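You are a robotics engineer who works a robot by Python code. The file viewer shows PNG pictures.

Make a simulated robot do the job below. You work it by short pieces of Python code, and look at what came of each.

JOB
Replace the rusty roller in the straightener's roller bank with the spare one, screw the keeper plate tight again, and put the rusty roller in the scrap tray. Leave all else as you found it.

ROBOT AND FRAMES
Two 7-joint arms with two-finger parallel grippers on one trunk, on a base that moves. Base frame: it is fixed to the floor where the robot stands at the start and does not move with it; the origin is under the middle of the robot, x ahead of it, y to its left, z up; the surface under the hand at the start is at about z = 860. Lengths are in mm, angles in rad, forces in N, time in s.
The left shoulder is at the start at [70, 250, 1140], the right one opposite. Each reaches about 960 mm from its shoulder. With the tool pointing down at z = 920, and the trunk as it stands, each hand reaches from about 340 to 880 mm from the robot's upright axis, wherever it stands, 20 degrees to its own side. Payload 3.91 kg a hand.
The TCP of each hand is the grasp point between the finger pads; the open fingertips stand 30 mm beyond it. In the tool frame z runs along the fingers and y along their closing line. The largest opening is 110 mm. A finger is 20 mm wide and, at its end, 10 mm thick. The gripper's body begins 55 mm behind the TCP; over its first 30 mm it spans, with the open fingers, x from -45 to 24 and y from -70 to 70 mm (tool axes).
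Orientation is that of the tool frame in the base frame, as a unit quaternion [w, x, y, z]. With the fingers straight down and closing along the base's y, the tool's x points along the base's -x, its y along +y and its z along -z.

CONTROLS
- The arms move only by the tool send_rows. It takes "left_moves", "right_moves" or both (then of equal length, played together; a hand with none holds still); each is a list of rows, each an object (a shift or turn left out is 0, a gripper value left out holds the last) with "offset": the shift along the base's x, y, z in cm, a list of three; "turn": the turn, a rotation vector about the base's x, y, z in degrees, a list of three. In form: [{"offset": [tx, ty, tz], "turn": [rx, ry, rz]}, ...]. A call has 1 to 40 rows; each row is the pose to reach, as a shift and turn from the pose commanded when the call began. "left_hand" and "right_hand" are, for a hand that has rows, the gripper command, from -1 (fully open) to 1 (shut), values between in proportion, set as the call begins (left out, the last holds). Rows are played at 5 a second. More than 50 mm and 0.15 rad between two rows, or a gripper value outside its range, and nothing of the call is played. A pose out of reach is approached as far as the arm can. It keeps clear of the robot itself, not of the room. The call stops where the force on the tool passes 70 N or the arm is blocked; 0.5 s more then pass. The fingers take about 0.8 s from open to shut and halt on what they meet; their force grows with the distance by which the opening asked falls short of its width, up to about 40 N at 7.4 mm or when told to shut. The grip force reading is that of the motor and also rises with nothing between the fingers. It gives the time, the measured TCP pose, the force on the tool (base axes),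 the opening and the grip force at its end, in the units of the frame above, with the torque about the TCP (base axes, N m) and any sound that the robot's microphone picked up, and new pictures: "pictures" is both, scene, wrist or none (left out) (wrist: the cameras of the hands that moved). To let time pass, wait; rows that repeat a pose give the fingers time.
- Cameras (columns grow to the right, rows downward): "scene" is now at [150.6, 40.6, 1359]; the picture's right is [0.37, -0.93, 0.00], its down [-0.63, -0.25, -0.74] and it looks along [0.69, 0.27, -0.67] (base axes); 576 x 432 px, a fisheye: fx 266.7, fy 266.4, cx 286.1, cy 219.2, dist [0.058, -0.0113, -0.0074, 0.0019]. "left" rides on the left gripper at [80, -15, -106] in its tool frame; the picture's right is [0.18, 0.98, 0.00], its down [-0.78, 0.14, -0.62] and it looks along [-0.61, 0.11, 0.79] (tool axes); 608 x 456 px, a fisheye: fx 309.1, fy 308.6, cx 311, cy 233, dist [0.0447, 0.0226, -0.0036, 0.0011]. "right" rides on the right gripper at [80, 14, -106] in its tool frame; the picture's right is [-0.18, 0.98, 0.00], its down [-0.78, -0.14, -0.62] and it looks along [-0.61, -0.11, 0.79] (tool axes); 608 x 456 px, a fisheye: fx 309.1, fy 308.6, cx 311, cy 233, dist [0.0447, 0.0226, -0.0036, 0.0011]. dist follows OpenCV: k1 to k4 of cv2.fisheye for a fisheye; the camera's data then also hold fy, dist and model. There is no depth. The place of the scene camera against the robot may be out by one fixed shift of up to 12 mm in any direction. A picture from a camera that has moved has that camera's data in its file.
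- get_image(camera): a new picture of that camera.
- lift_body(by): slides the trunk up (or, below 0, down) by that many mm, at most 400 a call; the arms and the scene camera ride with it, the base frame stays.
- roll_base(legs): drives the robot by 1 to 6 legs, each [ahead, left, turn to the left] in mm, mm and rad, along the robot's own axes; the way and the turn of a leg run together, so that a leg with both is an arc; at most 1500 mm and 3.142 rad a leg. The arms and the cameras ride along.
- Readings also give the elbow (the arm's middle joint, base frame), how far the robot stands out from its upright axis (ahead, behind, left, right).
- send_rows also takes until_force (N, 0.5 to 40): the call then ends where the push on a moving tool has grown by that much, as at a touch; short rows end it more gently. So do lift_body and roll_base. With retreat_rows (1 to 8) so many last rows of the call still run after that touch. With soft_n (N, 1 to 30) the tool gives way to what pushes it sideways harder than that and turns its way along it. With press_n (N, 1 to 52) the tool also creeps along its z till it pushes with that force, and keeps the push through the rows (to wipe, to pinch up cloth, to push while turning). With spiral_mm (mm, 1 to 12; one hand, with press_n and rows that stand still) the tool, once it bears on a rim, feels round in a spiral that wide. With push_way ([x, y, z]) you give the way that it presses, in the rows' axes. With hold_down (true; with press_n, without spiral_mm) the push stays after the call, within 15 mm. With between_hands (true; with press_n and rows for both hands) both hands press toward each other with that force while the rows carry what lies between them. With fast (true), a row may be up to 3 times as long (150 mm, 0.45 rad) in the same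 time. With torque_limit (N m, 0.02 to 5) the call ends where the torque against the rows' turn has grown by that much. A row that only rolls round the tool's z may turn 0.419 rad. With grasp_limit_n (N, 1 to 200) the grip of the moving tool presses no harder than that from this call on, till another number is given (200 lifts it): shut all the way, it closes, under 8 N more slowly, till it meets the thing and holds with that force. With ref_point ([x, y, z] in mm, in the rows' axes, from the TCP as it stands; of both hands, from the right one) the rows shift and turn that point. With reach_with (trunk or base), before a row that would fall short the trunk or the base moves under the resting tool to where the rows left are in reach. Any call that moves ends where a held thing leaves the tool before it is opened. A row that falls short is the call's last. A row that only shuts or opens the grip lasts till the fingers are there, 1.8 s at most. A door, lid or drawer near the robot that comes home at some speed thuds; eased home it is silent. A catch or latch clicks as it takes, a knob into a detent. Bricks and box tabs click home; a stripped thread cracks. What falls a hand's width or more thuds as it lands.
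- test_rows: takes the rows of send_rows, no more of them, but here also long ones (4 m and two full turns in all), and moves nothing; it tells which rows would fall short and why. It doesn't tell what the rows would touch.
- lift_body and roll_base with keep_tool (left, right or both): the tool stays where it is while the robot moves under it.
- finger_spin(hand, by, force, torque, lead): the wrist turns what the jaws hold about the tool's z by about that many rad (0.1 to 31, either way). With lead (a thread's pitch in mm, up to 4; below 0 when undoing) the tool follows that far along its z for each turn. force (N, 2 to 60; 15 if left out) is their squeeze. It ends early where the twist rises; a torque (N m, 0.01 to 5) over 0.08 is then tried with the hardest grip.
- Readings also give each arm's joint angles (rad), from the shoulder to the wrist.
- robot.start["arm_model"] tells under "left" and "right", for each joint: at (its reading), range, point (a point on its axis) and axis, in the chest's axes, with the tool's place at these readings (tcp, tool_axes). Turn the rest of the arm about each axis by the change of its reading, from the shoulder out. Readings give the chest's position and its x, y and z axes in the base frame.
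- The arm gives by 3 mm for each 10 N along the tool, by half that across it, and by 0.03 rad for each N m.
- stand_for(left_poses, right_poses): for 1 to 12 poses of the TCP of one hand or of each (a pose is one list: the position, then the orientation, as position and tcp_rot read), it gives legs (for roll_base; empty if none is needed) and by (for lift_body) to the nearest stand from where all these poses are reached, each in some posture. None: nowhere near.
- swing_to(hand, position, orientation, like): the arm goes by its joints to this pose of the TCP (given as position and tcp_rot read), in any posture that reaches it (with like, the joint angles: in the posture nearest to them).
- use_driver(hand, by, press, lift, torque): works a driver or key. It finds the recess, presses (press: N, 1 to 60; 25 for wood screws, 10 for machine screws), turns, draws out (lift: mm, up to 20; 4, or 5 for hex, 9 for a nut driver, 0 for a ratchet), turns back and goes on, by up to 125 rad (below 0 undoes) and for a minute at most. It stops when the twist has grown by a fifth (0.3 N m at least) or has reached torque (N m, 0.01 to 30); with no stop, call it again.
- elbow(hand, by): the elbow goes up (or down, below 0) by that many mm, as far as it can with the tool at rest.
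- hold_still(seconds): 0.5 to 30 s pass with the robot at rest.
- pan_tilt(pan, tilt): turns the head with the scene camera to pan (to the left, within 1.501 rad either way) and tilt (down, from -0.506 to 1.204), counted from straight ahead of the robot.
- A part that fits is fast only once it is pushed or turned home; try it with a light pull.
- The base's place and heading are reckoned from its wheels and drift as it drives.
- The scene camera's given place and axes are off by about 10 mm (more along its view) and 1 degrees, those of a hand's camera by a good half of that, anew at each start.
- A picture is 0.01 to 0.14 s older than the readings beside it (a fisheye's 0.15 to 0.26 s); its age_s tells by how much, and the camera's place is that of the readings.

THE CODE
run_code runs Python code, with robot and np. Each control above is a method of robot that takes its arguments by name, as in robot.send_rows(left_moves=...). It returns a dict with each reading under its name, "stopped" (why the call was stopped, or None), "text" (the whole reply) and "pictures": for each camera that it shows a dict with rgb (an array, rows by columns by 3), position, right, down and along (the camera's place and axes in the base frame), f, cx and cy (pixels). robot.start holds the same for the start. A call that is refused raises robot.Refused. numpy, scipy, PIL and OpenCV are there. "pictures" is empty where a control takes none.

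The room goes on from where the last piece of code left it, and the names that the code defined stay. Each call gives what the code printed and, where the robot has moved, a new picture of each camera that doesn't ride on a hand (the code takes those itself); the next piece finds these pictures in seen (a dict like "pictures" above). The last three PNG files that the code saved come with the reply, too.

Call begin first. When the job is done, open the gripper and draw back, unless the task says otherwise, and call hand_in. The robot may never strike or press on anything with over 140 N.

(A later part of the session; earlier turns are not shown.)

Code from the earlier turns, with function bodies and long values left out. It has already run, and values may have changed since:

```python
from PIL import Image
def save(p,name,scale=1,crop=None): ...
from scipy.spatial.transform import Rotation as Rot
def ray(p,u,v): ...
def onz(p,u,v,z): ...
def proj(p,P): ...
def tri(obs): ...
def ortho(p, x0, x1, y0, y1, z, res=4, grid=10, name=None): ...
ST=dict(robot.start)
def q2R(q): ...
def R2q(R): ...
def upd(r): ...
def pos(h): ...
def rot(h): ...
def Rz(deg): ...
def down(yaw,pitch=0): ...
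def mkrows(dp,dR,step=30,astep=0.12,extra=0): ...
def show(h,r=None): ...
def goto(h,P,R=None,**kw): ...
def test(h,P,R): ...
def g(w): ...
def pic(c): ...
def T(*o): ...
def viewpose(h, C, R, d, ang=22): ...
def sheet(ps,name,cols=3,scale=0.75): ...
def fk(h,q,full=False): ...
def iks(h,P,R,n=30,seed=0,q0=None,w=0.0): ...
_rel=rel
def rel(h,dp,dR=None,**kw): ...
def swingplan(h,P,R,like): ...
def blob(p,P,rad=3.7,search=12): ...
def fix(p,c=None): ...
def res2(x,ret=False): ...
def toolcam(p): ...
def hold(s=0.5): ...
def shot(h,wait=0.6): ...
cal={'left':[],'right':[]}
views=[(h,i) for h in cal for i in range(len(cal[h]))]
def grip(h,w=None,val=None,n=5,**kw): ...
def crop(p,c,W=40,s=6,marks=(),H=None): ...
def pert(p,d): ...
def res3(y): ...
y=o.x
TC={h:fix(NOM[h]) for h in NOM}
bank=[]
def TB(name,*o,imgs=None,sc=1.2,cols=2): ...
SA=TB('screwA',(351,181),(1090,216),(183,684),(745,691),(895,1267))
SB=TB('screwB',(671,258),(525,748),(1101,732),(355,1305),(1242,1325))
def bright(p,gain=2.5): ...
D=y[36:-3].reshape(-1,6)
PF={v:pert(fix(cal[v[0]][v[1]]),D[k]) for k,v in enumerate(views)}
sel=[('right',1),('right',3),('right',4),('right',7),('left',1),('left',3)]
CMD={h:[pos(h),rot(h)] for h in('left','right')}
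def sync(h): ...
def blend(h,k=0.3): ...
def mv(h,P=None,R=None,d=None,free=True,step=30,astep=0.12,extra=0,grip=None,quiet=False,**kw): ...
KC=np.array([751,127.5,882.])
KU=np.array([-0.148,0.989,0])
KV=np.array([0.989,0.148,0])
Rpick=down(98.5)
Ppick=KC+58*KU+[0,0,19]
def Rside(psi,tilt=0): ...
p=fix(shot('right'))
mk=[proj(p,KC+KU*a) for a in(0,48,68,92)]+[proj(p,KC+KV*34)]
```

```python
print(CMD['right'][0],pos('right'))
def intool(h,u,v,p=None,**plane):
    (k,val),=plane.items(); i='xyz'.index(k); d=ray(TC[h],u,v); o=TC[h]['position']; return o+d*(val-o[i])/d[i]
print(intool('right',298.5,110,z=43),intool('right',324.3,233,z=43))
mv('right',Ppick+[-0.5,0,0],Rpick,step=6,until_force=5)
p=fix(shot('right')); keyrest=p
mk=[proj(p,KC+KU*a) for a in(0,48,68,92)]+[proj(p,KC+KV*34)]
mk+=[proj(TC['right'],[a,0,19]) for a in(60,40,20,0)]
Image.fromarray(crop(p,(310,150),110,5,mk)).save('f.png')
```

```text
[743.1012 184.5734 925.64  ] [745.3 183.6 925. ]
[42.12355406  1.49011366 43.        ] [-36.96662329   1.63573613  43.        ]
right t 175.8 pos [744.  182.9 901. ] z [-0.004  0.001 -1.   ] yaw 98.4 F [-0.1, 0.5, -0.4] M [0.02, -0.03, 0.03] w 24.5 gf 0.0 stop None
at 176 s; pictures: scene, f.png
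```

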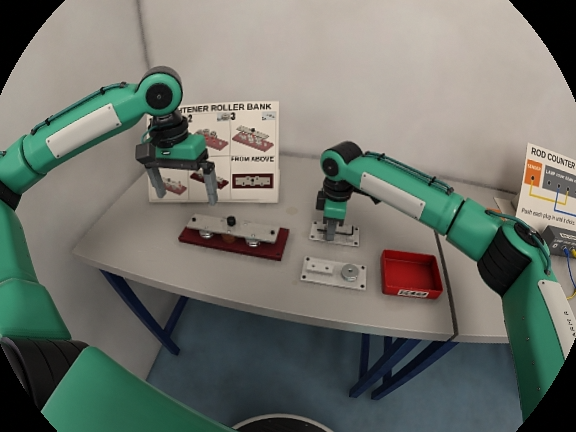

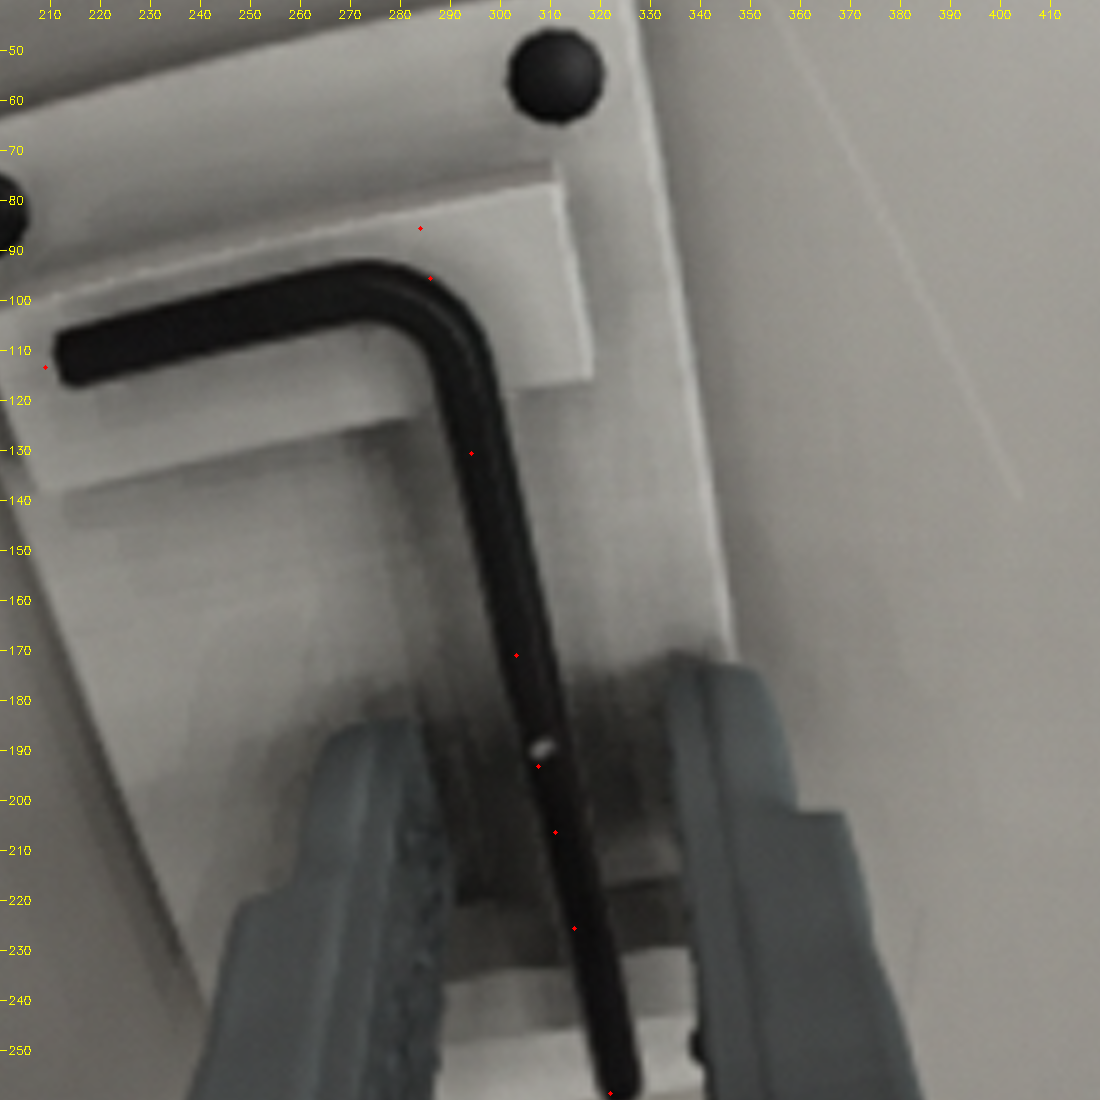

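```python
mv('right',d=[-0.9,1.5,0],grip=g(9),extra=3)
grip('right',val=1.0,n=5)
PICKKEY=[CMD['right'][0].copy(),CMD['right'][1],pos('right').copy()]
p1=fix(shot('right'))
mv('right',d=[0,0,40],step=8)
p2=fix(shot('right')); show('right')
sheet([crop(p,(290,170),100,3) for p in(p1,p2)],'f.png',2,1)
```

```text
right t 177.2 pos [740.3 186.1 899.9] z [-0.002  0.001 -1.   ] yaw 98.8 F [-0.4, 0.4, 0.3] M [0.0, 0.01, -0.01] w 8.7 gf 0.1 stop None
right t 178.6 pos [740.8 185.9 899.8] z [-0.002  0.001 -1.   ] yaw 98.8 F [0.9, -0.4, -0.4] M [-0.02, -0.02, 0.02] w 4.4 gf 39.9 stop None
right t 180.7 pos [740.7 184.7 940.6] z [-0.003  0.003 -1.   ] yaw 98.8 F [-0.1, -0.3, -0.7] M [0.03, -0.01, 0.0] w 4.4 gf 40.2 stop None
right t 181.3 pos [742.3 185.2 940.8] z [-0.002  0.001 -1.   ] yaw 98.8 F [0.5, -0.3, 0.6] M [0.02, -0.05, 0.0] w 4.4 gf 40.0 stop None
at 181 s; pictures: scene, f.png
```

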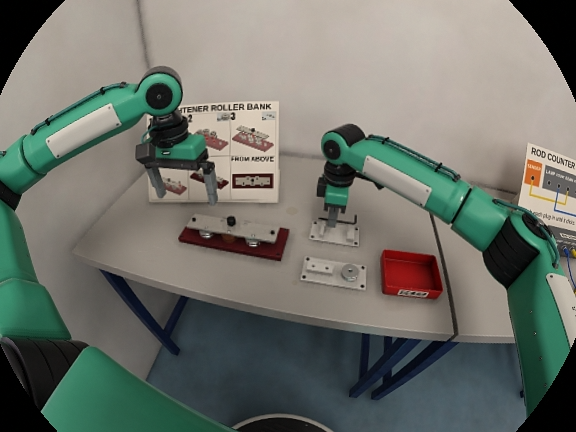

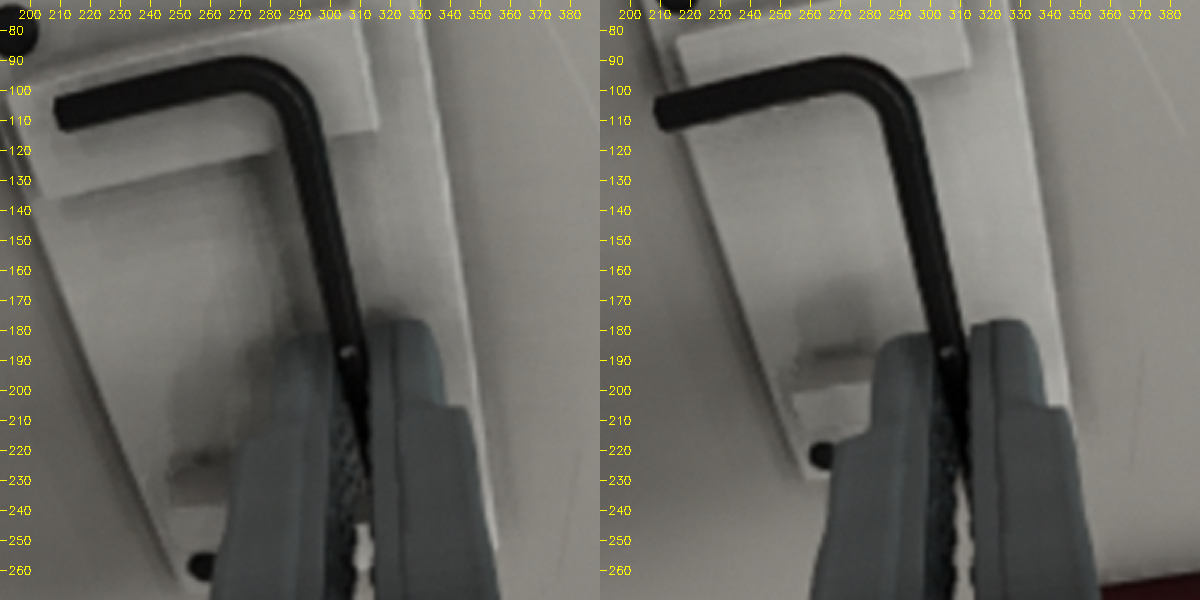

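```python
mv('right',[700,150,1060])
mv('right',[600,150,1060])
q1=swingplan('right',[610,170,1040],Rside(-30),[1.45,0.49,-1.8,2.15,-0.5,-0.67,-1.24])
```

```text
right t 182.7 pos [ 700.9  149.6 1060. ] z [-0.002  0.001 -1.   ] yaw 98.6 F [0.4, -0.7, -0.5] M [0.02, 0.03, -0.03] w 4.4 gf 39.9 stop None
right t 183.9 pos [ 600.1  150.9 1061.2] z [-0.002  0.001 -1.   ] yaw 98.6 F [-0.3, -0.1, -0.6] M [0.02, 0.0, 0.0] w 4.4 gf 39.9 stop None
q0 [ 1.66   0.15  -1.379  1.674  1.679 -1.761 -0.185] q1 [ 1.51  0.52 -1.8   2.15 -0.46 -0.62 -1.24]
[ 597.  147. 1064.] [ 0.  0. -1.] elbow [ 565. -215. 1180.]
[ 641.  147. 1041.] [ 0.25  0.08 -0.96] elbow [ 563. -234. 1171.]
[ 679.  146. 1031.] [ 0.48  0.16 -0.86] elbow [ 561. -252. 1162.]
[ 706.  147. 1031.] [ 0.66  0.25 -0.71] elbow [ 557. -270. 1154.]
[ 718.  150. 1037.] [ 0.77  0.36 -0.53] elbow [ 552. -288. 1145.]
[ 713.  156. 1045.] [ 0.8   0.49 -0.35] elbow [ 546. -306. 1137.]
[ 692.  163. 1050.] [ 0.76  0.62 -0.19] elbow [ 539. -323. 1129.]
[ 657.  168. 1049.] [ 0.65  0.75 -0.07] elbow [ 532. -341. 1121.]
[ 610.  170. 1040.] [0.5  0.87 0.  ] elbow [ 523. -358. 1113.]
at 184 s; pictures: scene
```

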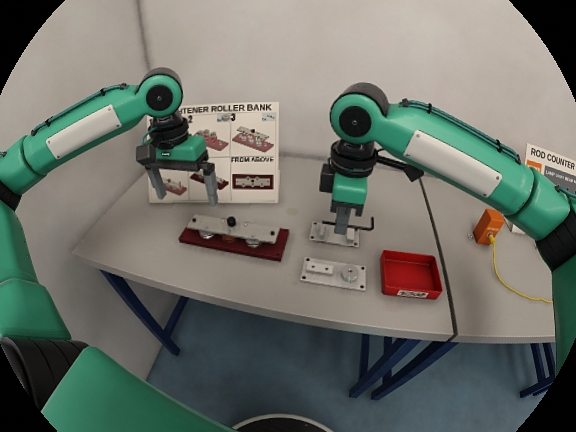

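```python
def swing(h,P,R,like):
    r=upd(robot.swing_to(hand=h,position=[float(a) for a in P],orientation=R2q(R),like=[float(a) for a in like])); CMD[h]=[np.array(P,float),R]; show(h,r); print(ST[h+'_joint angles'],ST[h+'_elbow']); return r
QPICK=list(ST['right_joint angles'])
swing('right',[610,170,1040],Rside(-30),q1)
mv('right',[610,190,1010])
p=fix(shot('right')); save(p,'r.png',2)
print(intool('right',283.5,91.5,y=0),intool('right',208,108,z=18),intool('right',283.5,91.5,z=18))
```

```text
right t 187.6 pos [ 608.9  170.5 1039.5] z [0.503 0.864 0.001] yaw 119.9 F [0.6, 0.9, -0.9] M [0.02, -0.03, 0.01] w 4.4 gf 39.9 stop None
[1.494, 0.534, -1.791, 2.162, -0.454, -0.628, -1.265] [519.3, -359.5, 1110.8]
right t 188.3 pos [ 611.   191.3 1010.2] z [0.502 0.865 0.001] yaw 119.9 F [-0.6, 0.2, -0.2] M [-0.01, 0.0, -0.03] w 4.4 gf 40.0 stop None
[58.81055926  0.         13.2424082 ] [ 58.35910253 -33.35552549  18.        ] [57.84798875 -0.59661249 18.        ]
at 189 s; pictures: scene, r.png
```

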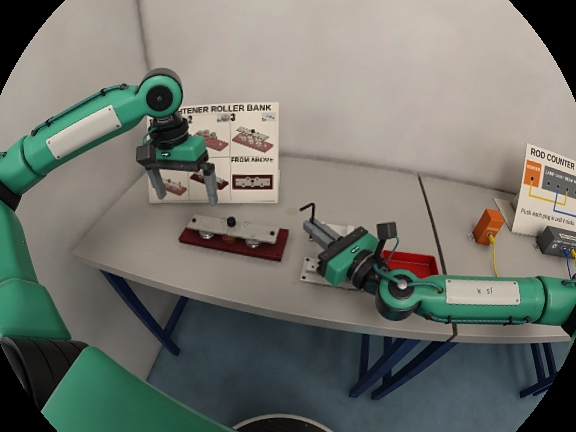

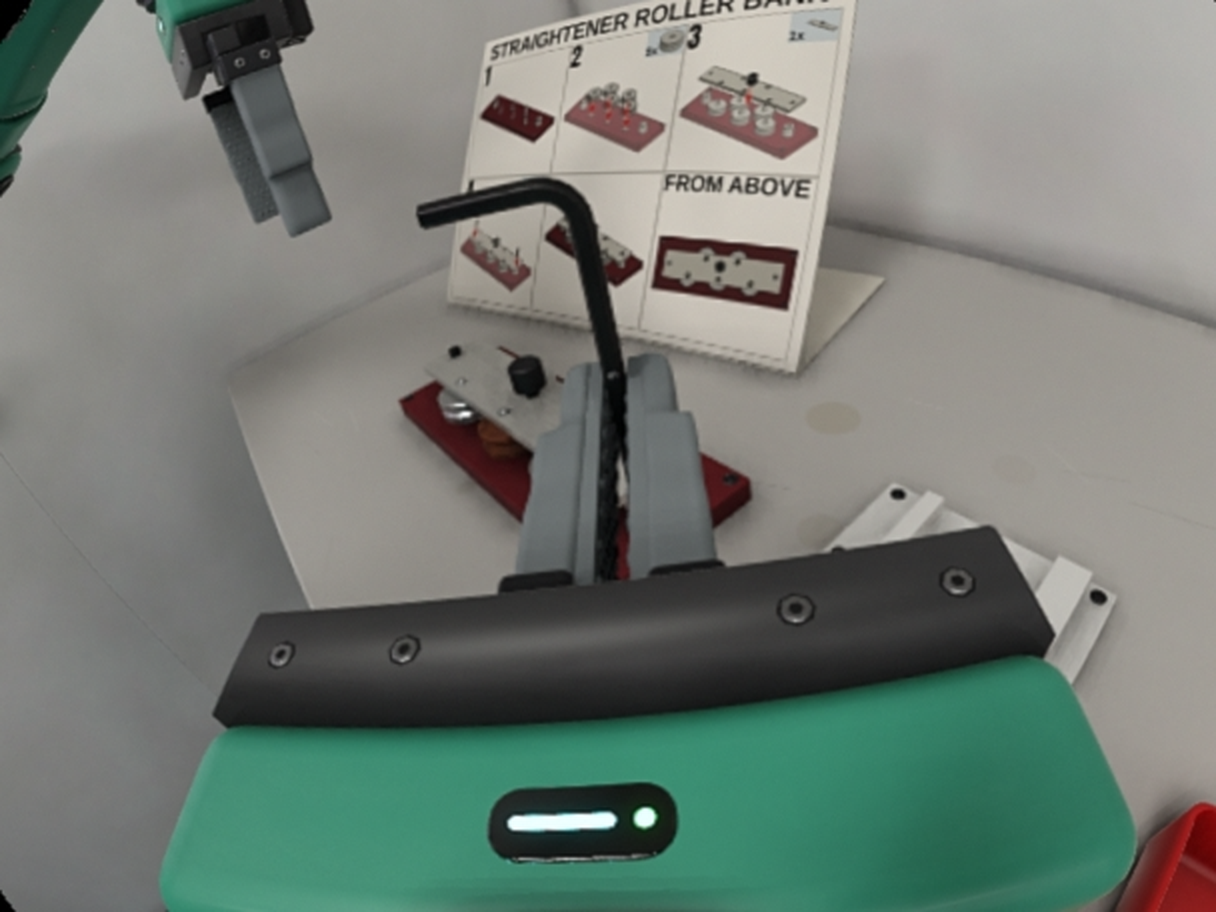

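```python
def W(h,pt,cmd=True):
    P,R=CMD[h] if cmd else (pos(h),rot(h)); return P+R.apply(pt)
KR=[np.array([57.8,0,18.]),np.array([58.3,-33.4,18.]),np.array([-34.5,0,18.])]
RL=down(-30); PL=W('right',KR[0])-RL.apply([-6,0,-11]); print(PL)
mv('left',PL+[0,90,65],RL,grip=g(30))
mv('left',PL+[0,0,60],RL,step=15); print(ST['left_joint angles'])
pl=fix(shot('left')); pr=fix(shot('right',0))
sheet([crop(pl,(310,170),110,3,[proj(pl,W('right',k)) for k in KR]),crop(pr,(270,110),110,3,[proj(pr,W('left',[a,b,30])) for a in(-10,10) for b in(-15,15)])],'f.png',2,1)
```

```text
[ 614.13883173  208.92993071 1056.86760862]
left t 190.6 pos [ 612.4  300.3 1124.2] z [ 0.  0. -1.] yaw -29.9 F [0.2, 0.5, -0.2] M [-0.02, -0.04, -0.02] w 29.3 gf 0.0 stop None
left t 192.6 pos [ 613.6  208.7 1114.4] z [-0.001 -0.002 -1.   ] yaw -29.9 F [0.1, 0.3, -0.4] M [0.0, 0.0, -0.01] w 29.3 gf 0.1 stop None
[2.019, 0.644, -1.669, 1.883, 1.96, -1.623, 0.717]
at 193 s; pictures: scene, f.png
```

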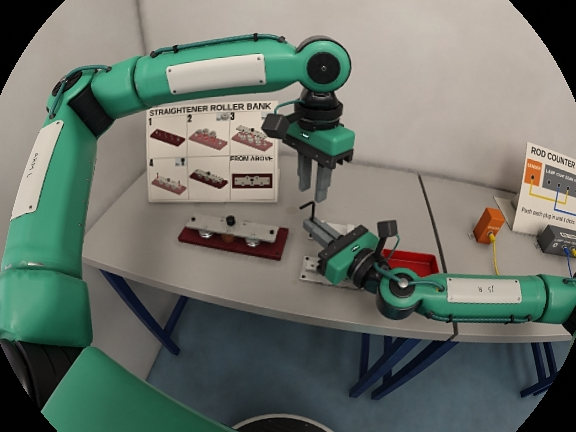

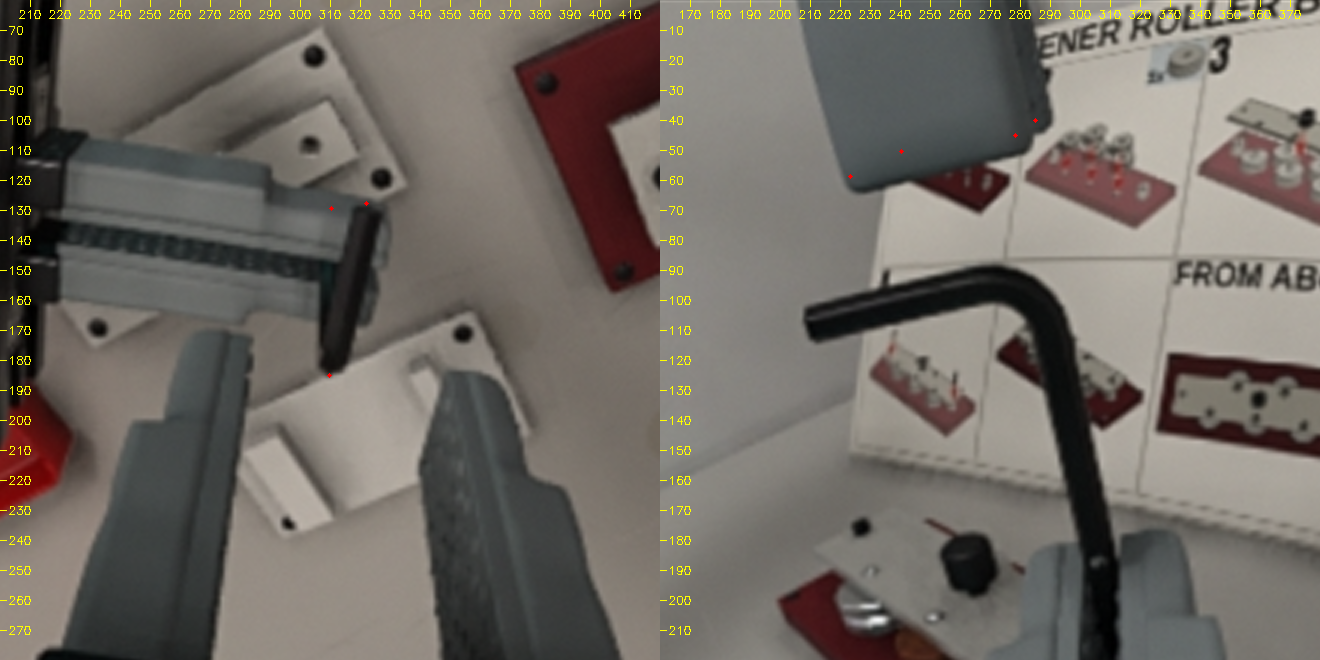

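```python
mv('left',PL+[0,0,1],RL,step=6,until_force=4)
pl=fix(shot('left')); pr=fix(shot('right',0))
sheet([crop(pl,(310,220),80,4,[proj(TC['left'],k) for k in([-6,0,-11],[27.4,0,-11],[-6,0,81],[10,0,-11])]),crop(pr,(270,130),80,4,[proj(pr,W('left',[a,b,30])) for a in(-10,10) for b in(-15,15)])],'f.png',2,1)
```

```text
left t 196.0 pos [ 614.6  207.6 1058.1] z [-0.002 -0.001 -1.   ] yaw -29.9 F [0.3, -0.8, 0.5] M [0.01, 0.01, 0.03] w 29.3 gf 0.0 stop None
at 197 s; pictures: scene, f.png
```

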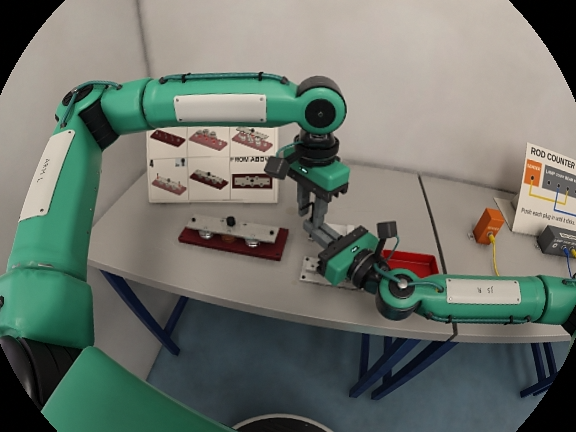

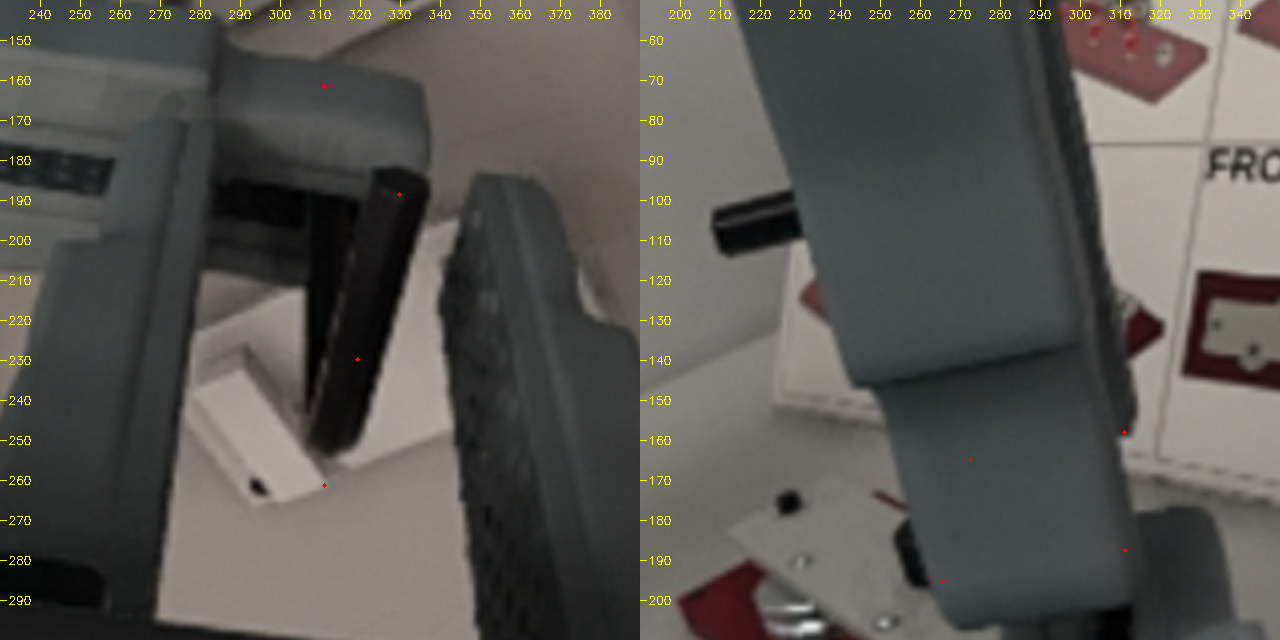

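```python
grip('left',10,n=4); r=grip('left',val=1.0,n=5); show('right')
HAND={'left':[CMD['left'][0].copy(),CMD['left'][1]],'right':[CMD['right'][0].copy(),CMD['right'][1]]}
if 2<ST['left_gripper_width']<7:
    grip('right',40,n=5); show('left')
    mv('right',d=CMD['right'][1].apply([0,0,-50]),step=10)
    pl=fix(shot('left')); pr=fix(shot('right',0)); show('left')
    sheet([crop(pl,(310,200),80,4,[proj(TC['left'],k) for k in([-6,0,-11],[27.4,0,-11],[-6,0,81],[10,0,-11])]),crop(pr,(290,150),80,4,[proj(pr,W('left',[a,-2,30])) for a in(-10,10)]+[proj(pr,W('left',[-6,0,81]))])],'f.png',2,1)
```

```text
left t 197.8 pos [ 614.9  207.8 1058.1] z [-0.003 -0.003 -1.   ] yaw -29.9 F [0.6, 0.4, 0.2] M [-0.06, 0.02, 0.0] w 8.9 gf 0.0 stop None
left t 199.5 pos [ 614.7  207.6 1058.1] z [-0.001 -0.002 -1.   ] yaw -30.0 F [0.7, 0.1, -0.4] M [0.08, -0.06, -0.01] w 4.4 gf 40.4 stop None
right t 199.5 pos [ 610.7  189.2 1010. ] z [ 0.503  0.864 -0.002] yaw -176.7 F [-0.5, 0.3, 0.0] M [-0.1, 0.04, -0.01] w 4.4 gf 40.0 stop None
right t 201.2 pos [ 610.9  189.2 1010. ] z [ 0.503  0.864 -0.002] yaw -176.7 F [-0.7, -0.4, -0.1] M [0.0, 0.0, 0.04] w 40.3 gf 0.0 stop None
left t 201.2 pos [ 614.7  207.7 1058.2] z [-0.002 -0.001 -1.   ] yaw -29.8 F [0.1, 0.3, 0.5] M [0.02, -0.01, 0.0] w 4.4 gf 40.3 stop None
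right t 203.0 pos [ 585.8  145.5 1009. ] z [ 0.501  0.865 -0.001] yaw -150.0 F [1.3, 0.4, 0.0] M [0.01, -0.01, 0.0] w 40.3 gf 0.1 stop None
left t 203.6 pos [ 614.7  207.5 1058.2] z [-0.002 -0.001 -1.   ] yaw -29.8 F [-0.2, -0.3, -0.6] M [-0.02, -0.01, -0.02] w 4.4 gf 40.0 stop None
at 204 s; pictures: scene, f.png
```

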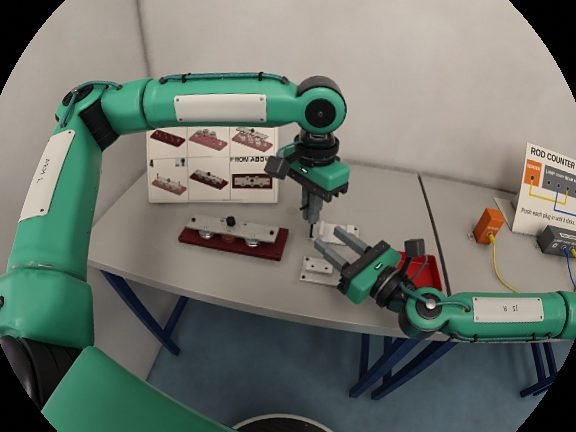

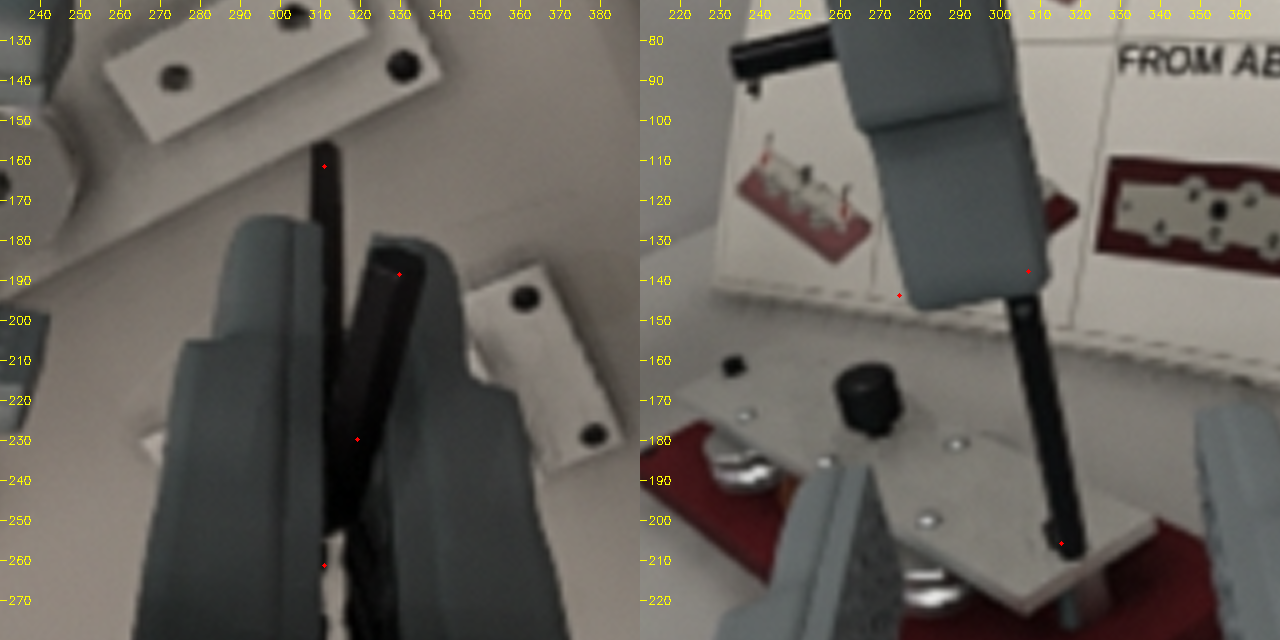

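```python
TIP=intool('left',311,157.3,z=82.5); print(TIP)
SA=np.array([666,314.7,906.]); SB=np.array([633.9,526.4,906.])
def observe(S,psi=-20,dist=95,z=975):
    R=Rside(psi); P=np.array(S,float)-R.apply([0,0,dist]); P[2]=z; mv('right',P,R,grip=g(110))
RD=down(10)
mv('left',SA+[0,0,60]-RD.apply(TIP),RD)
observe(SA); print(ST['right_joint angles'],ST['right_elbow'])
mv('left',SA+[0,0,10]-RD.apply(TIP),RD,step=12)
def look2(S,W_=30,s=10,tip=None,gain=1.5,name='f.png'):
    global pl,pr
    pl=fix(shot('left')); pr=fix(shot('right',0))
    tp=TIP if tip is None else tip
    sheet([crop(bright(pl,gain),proj(pl,S),W_,s,[proj(pl,S),proj(TC['left'],tp)]),crop(bright(pr,gain),proj(pr,S),W_,s,[proj(pr,S),proj(pr,W('left',tp))])],name,2,1)
look2(SA)
```

```text
[-3.79838529 -0.37998969 82.5       ]
left t 205.1 pos [ 661.8  313.8 1047.6] z [-0.     0.002 -1.   ] yaw 9.9 F [-0.4, 0.4, -0.1] M [0.0, -0.04, 0.01] w 4.4 gf 39.4 stop None
right t 206.4 pos [631.8 225.8 976.9] z [0.341 0.94  0.002] yaw 35.0 F [0.0, -0.4, 0.7] M [0.0, 0.01, 0.02] w 110.1 gf 0.1 stop None
[1.274, 0.421, -1.679, 1.906, -0.728, -0.318, -1.164] [521.8, -318.9, 1028.6]
left t 207.7 pos [663.2 314.2 999.5] z [ 0.002  0.002 -1.   ] yaw 9.6 F [-0.3, 0.2, 0.2] M [0.02, 0.0, -0.01] w 4.4 gf 40.0 stop None
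at 208 s; pictures: scene, f.png
```

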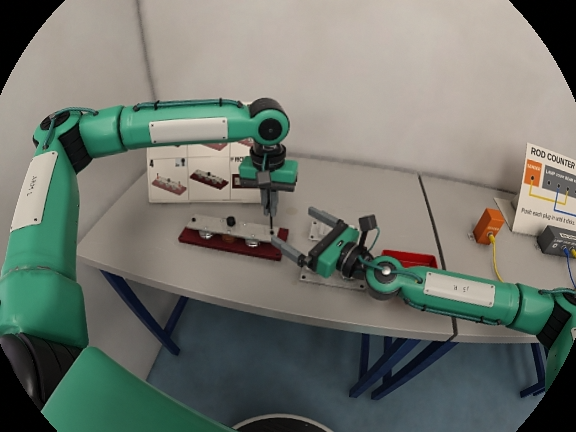

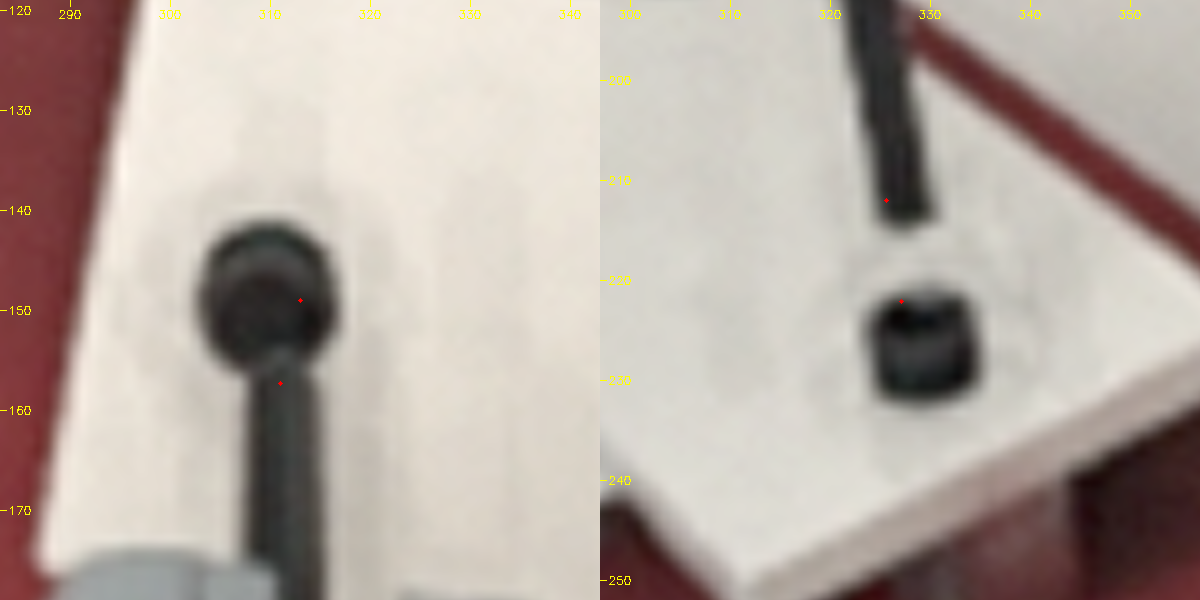

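```python
def gap(tl,tr,sl,sr):
    a,ea=tri([(pl,*tl),(pr,*tr)]); b,eb=tri([(pl,*sl),(pr,*sr)]); print('tip',np.round(a,1),ea,'target',np.round(b,1),eb,'diff',np.round(b-a,2)); return b-a
d=gap((311.3,157.6),(327.6,213.2),(309.7,150.2),(328.9,224))
mv('left',d=[d[0],d[1],d[2]+5],extra=2)
look2(SA)
```

```text
tip [668.1 314.4 914.8] [array([ 0.2, -0.6]), array([ 0.4, -0.3])] target [667.3 313.  905. ] [array([ 0.3, -0.8]), array([ 0.6, -0.4])] diff [-0.84 -1.35 -9.84]
left t 209.0 pos [661.  311.9 993.6] z [-0.     0.002 -1.   ] yaw 9.6 F [-0.5, -0.3, -0.7] M [0.0, -0.01, -0.03] w 4.4 gf 39.6 stop None
at 210 s; pictures: scene, f.png
```

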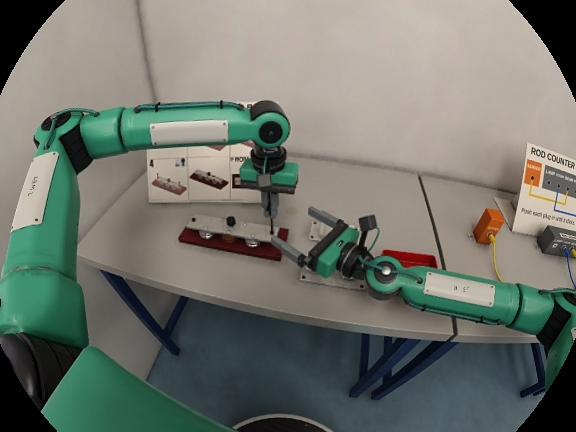

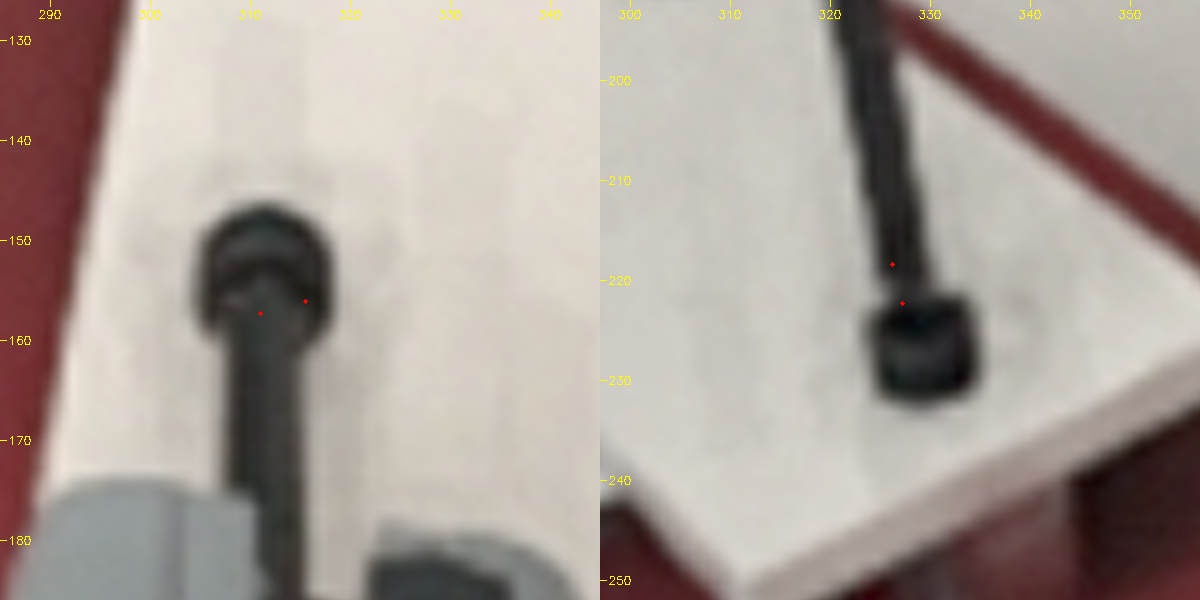

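```python
mv('left',d=[0.4,0,0])
ALIGN_A=pos('left').copy()
r=upd(robot.use_driver(hand='left',by=-1.0,press=10,lift=5,torque=0.3)); print(r['text']); sync('left')
look2(SA,50,6)
```

```text
left t 210.0 pos [661.3 312.4 993.8] z [ 0.002  0.002 -1.   ] yaw 9.6 F [-0.5, 0.5, -0.2] M [0.02, 0.02, -0.01] w 4.4 gf 40.2 stop None
time_s: 238.3
left_position: [668.2, 314.7, 986.4]
left_tcp_rot: [-0.04, -0.002, 0.999, 0.0]
left_ft_force: [0.5, -0.7, -0.1]
left_moment: [-0.05, 0.01, 0.0]
left_gripper_width: 4.4
left_grasp_force: 39.7
left_joint angles: [1.676, 0.833, -1.62, 1.805, 1.709, -1.621, 0.984]
left_elbow: [455.7, 612.6, 1173.8]
right_position: [631.5, 225.9, 977.2]
right_tcp_rot: [-0.405, 0.579, 0.406, 0.58]
right_ft_force: [0.7, 0.7, 0.3]
right_moment: [-0.04, -0.01, 0.0]
right_gripper_width: 110.1
right_grasp_force: 0.1
right_joint angles: [1.265, 0.419, -1.677, 1.902, -0.735, -0.318, -1.164]
right_elbow: [523.7, -319.4, 1029.5]
trunk travel left (down, up): [-580.0, 360.0]
robot x, y, heading: [98.8, 78.0, -0.002]
stands out: [639.0, 290.0, 607.0, 461.0]
chest position: [104.1, 80.4, 1144.6]
chest axes: [[1.0, -0.0058, -0.004], [0.0058, 1.0, -0.0007], [0.004, 0.0007, 1.0]]
head pan, tilt: [0.375, 0.737]
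turned: -0.977
at 239 s; pictures: scene, f.png
```

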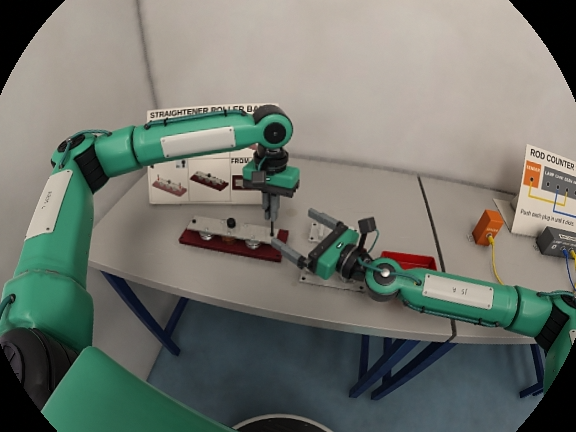

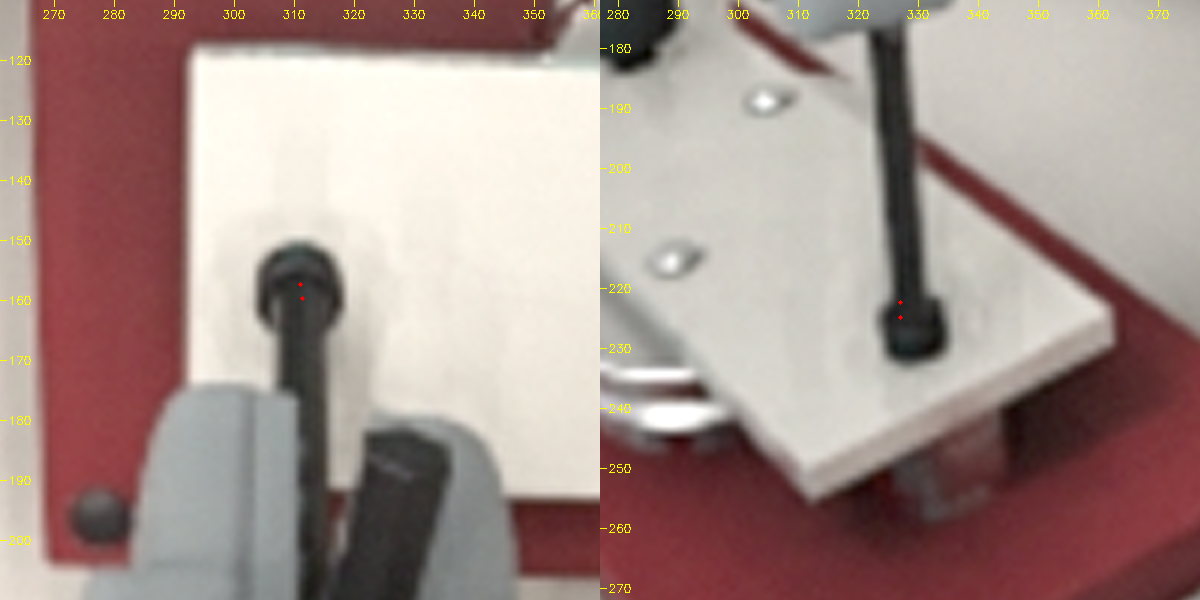

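```python
def abouttip(R,d=(0,0,0),tip=None,h='left',astep=0.05,extra=2,quiet=False,**kw):
    tip=TIP if tip is None else tip
    P0,Rc=CMD[h]; ref=Rc.apply(tip)
    r=_rel(h,np.array(d,float),R*Rc.inv(),astep=astep,extra=extra,quiet=quiet,ref_point=[float(a) for a in ref],**kw)
    CMD[h]=[P0+ref+np.array(d)-R.apply(tip),R]
    if r['stopped'] or 'press_n' in kw: sync(h)
    return r
def yaw(h):
    x=CMD[h][1].apply([-1,0,0]); return np.degrees(np.arctan2(x[1],x[0]))
abouttip(down(yaw('left')))
for k in range(5):
    abouttip(down(yaw('left')+4),extra=3)
look2(SA,50,6)
```

```text
left t 239.8 pos [660.6 314.5 987. ] z [ 0.006 -0.002 -1.   ] yaw 0.2 F [-0.1, 1.1, 0.1] M [-0.05, -0.06, -0.02] w 4.4 gf 39.8 stop None
left t 240.9 pos [660.8 314.5 986.9] z [ 0.    -0.006 -1.   ] yaw 4.2 F [0.9, -0.3, 0.8] M [-0.08, 0.04, -0.08] w 4.4 gf 39.7 stop None
left t 242.0 pos [662.2 313.1 986.5] z [ 0.006 -0.002 -1.   ] yaw 8.3 F [1.8, -1.7, 1.4] M [-0.08, -0.19, 0.01] w 4.4 gf 40.3 stop None
left t 243.3 pos [661.7 314.8 986.1] z [ 0.    -0.002 -1.   ] yaw 12.4 F [0.4, -0.8, 0.8] M [-0.11, -0.07, 0.01] w 4.4 gf 39.6 stop None
left t 244.4 pos [662.  315.1 986.1] z [-0.003 -0.008 -1.   ] yaw 16.2 F [0.0, -0.5, 0.1] M [-0.08, 0.02, -0.02] w 4.4 gf 39.6 stop None
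left t 245.5 pos [661.6 314.5 986. ] z [ 0.003 -0.004 -1.   ] yaw 20.3 F [-0.5, -2.3, 0.7] M [-0.13, 0.01, 0.02] w 4.4 gf 39.5 stop None
at 246 s; pictures: scene, f.png
```

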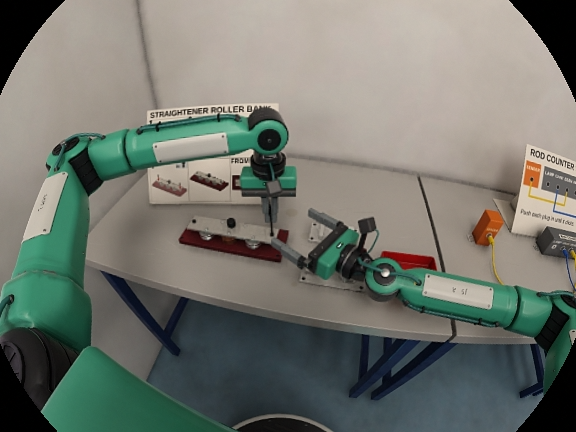

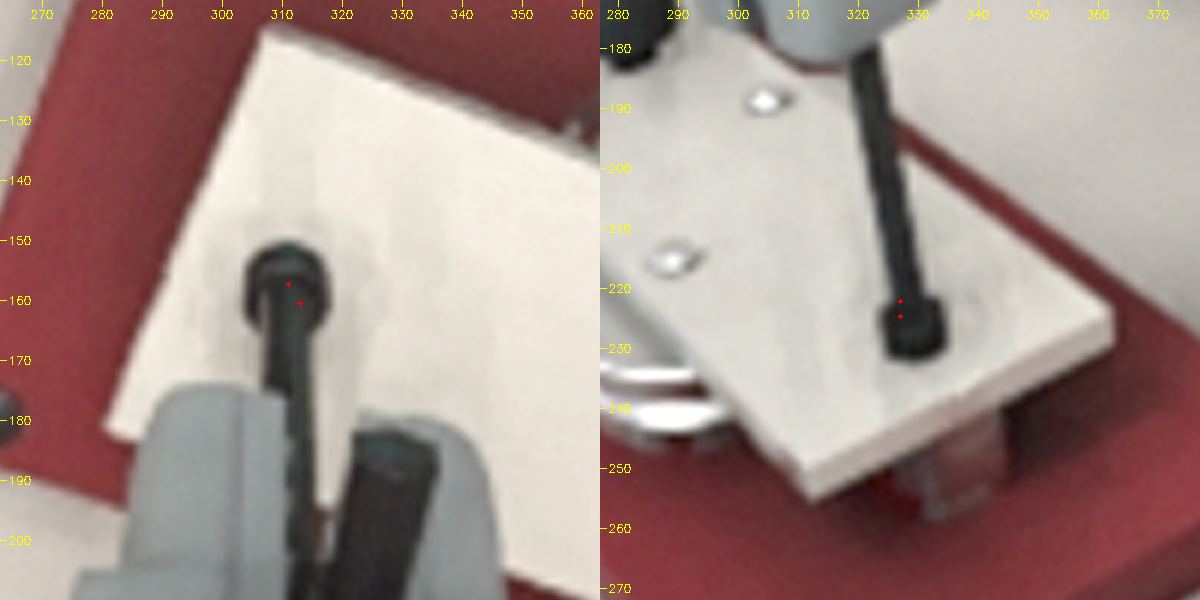

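```python
SEAT_A=[pos('left').copy(),rot('left')]
mv('left',d=[0,0,8],step=2); mv('left',d=[0,0,55])
mv('left',SB+[0,0,62]-RD.apply(TIP),RD)
for psi,dist in((-20,130),(0,130),(-20,170)):
    R=Rside(psi); P=SB-R.apply([0,0,dist]); P[2]=1000
    s=iks('right',P,R,1,q0=np.array(ST['right_joint angles'])); print(P,[(round(m,2),np.round(q,2),np.round(e)) for m,q,e in s])
print(ST['left_elbow'],ST['left_joint angles'])
```

```text
left t 247.4 pos [660.4 313.5 995.6] z [ 0.005 -0.003 -1.   ] yaw 20.3 F [1.1, -0.2, 0.2] M [0.04, 0.05, 0.0] w 4.4 gf 40.1 stop None
left t 248.3 pos [ 659.9  314.2 1048.3] z [ 0.005 -0.003 -1.   ] yaw 20.3 F [0.6, -0.5, 0.2] M [0.01, 0.03, -0.01] w 4.4 gf 40.1 stop None
left t 250.3 pos [ 632.   526.4 1049.5] z [-0.002 -0.    -1.   ] yaw 9.9 F [0.4, 0.3, 0.3] M [-0.01, -0.04, -0.02] w 4.4 gf 39.8 stop None
[ 589.43738137  404.2399593  1000.        ] [(np.float64(0.37), array([ 1.28, -0.03, -1.67,  1.65, -0.43, -0.48, -1.43]), array([ 551., -143., 1031.]))]
[ 633.9  396.4 1000. ] [(np.float64(0.39), array([ 1.15, -0.01, -1.43,  1.39, -0.69,  0.23, -1.31]), array([ 535., -150.,  987.]))]
[ 575.75657563  366.65225447 1000.        ] [(np.float64(0.47), array([ 1.27,  0.06, -1.67,  1.78, -0.41, -0.51, -1.47]), array([ 550., -179., 1024.]))]
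[309.0, 703.3, 1170.0] [1.73, 1.265, -1.515, 1.819, 1.667, -1.759, 0.742]
at 250 s; pictures: scene
```

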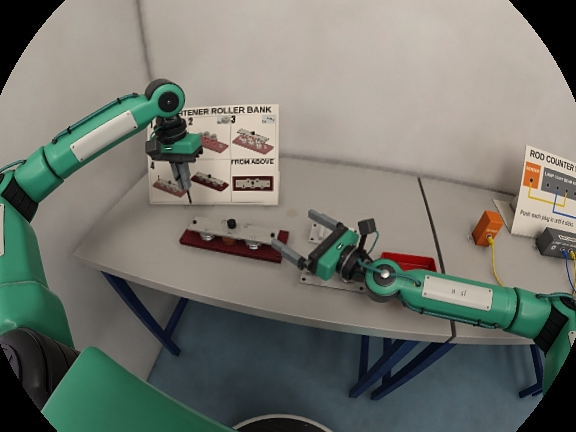

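```python
mv('right',d=[0,0,25])
observe(SB,-20,105,1000)
mv('left',SB+[0,-0.5,8]-RD.apply(TIP),RD,step=12)
look2(SB)
```

```text
right t 250.9 pos [ 631.   226.9 1001.2] z [ 0.346  0.938 -0.002] yaw -55.1 F [0.0, -0.5, -1.0] M [-0.02, 0.02, 0.0] w 110.1 gf 0.1 stop None
right t 253.2 pos [ 596.2  426.9 1002. ] z [0.343 0.939 0.   ] yaw 0.0 F [0.1, -0.4, -0.3] M [-0.04, -0.01, 0.0] w 110.1 gf 0.0 stop None
left t 254.6 pos [629.9 524.5 996.5] z [-0.002  0.002 -1.   ] yaw 10.0 F [0.8, 0.1, -0.8] M [-0.02, 0.02, 0.0] w 4.4 gf 39.5 stop None
at 255 s; pictures: scene, f.png
```

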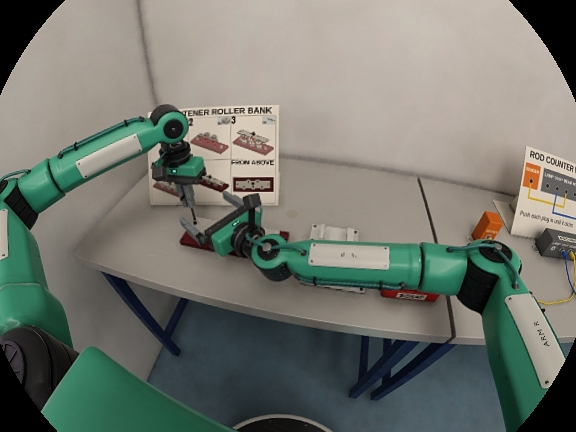

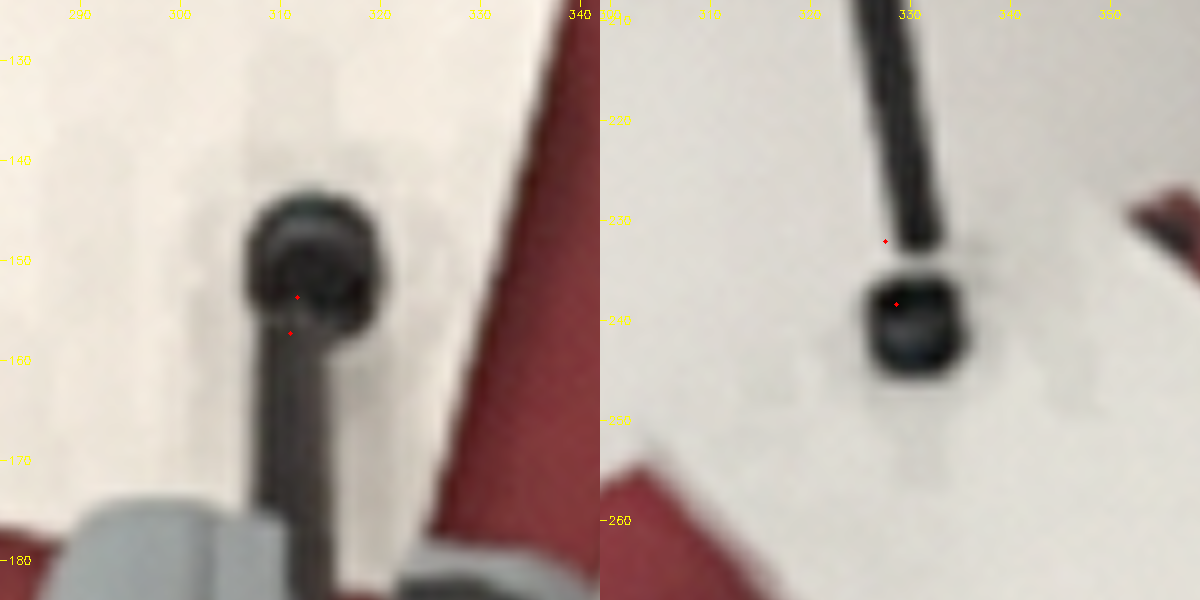

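```python
d=gap((311.2,157.6),(330.8,231.7),(313.5,152.4),(330.2,238))
mv('left',d=[d[0],d[1],d[2]+3],extra=2)
look2(SB)
```

```text
tip [635.8 526.3 911.9] [array([-0.6,  2.1]), array([-1.2,  1. ])] target [634.7 527.6 904.2] [array([-0.5,  1.8]), array([-1.1,  0.9])] diff [-1.1   1.29 -7.71]
left t 255.9 pos [628.3 527.3 992.1] z [-0.002  0.002 -1.   ] yaw 10.0 F [-0.4, 0.4, -0.1] M [-0.01, -0.01, -0.02] w 4.4 gf 39.6 stop None
at 257 s; pictures: scene, f.png
```

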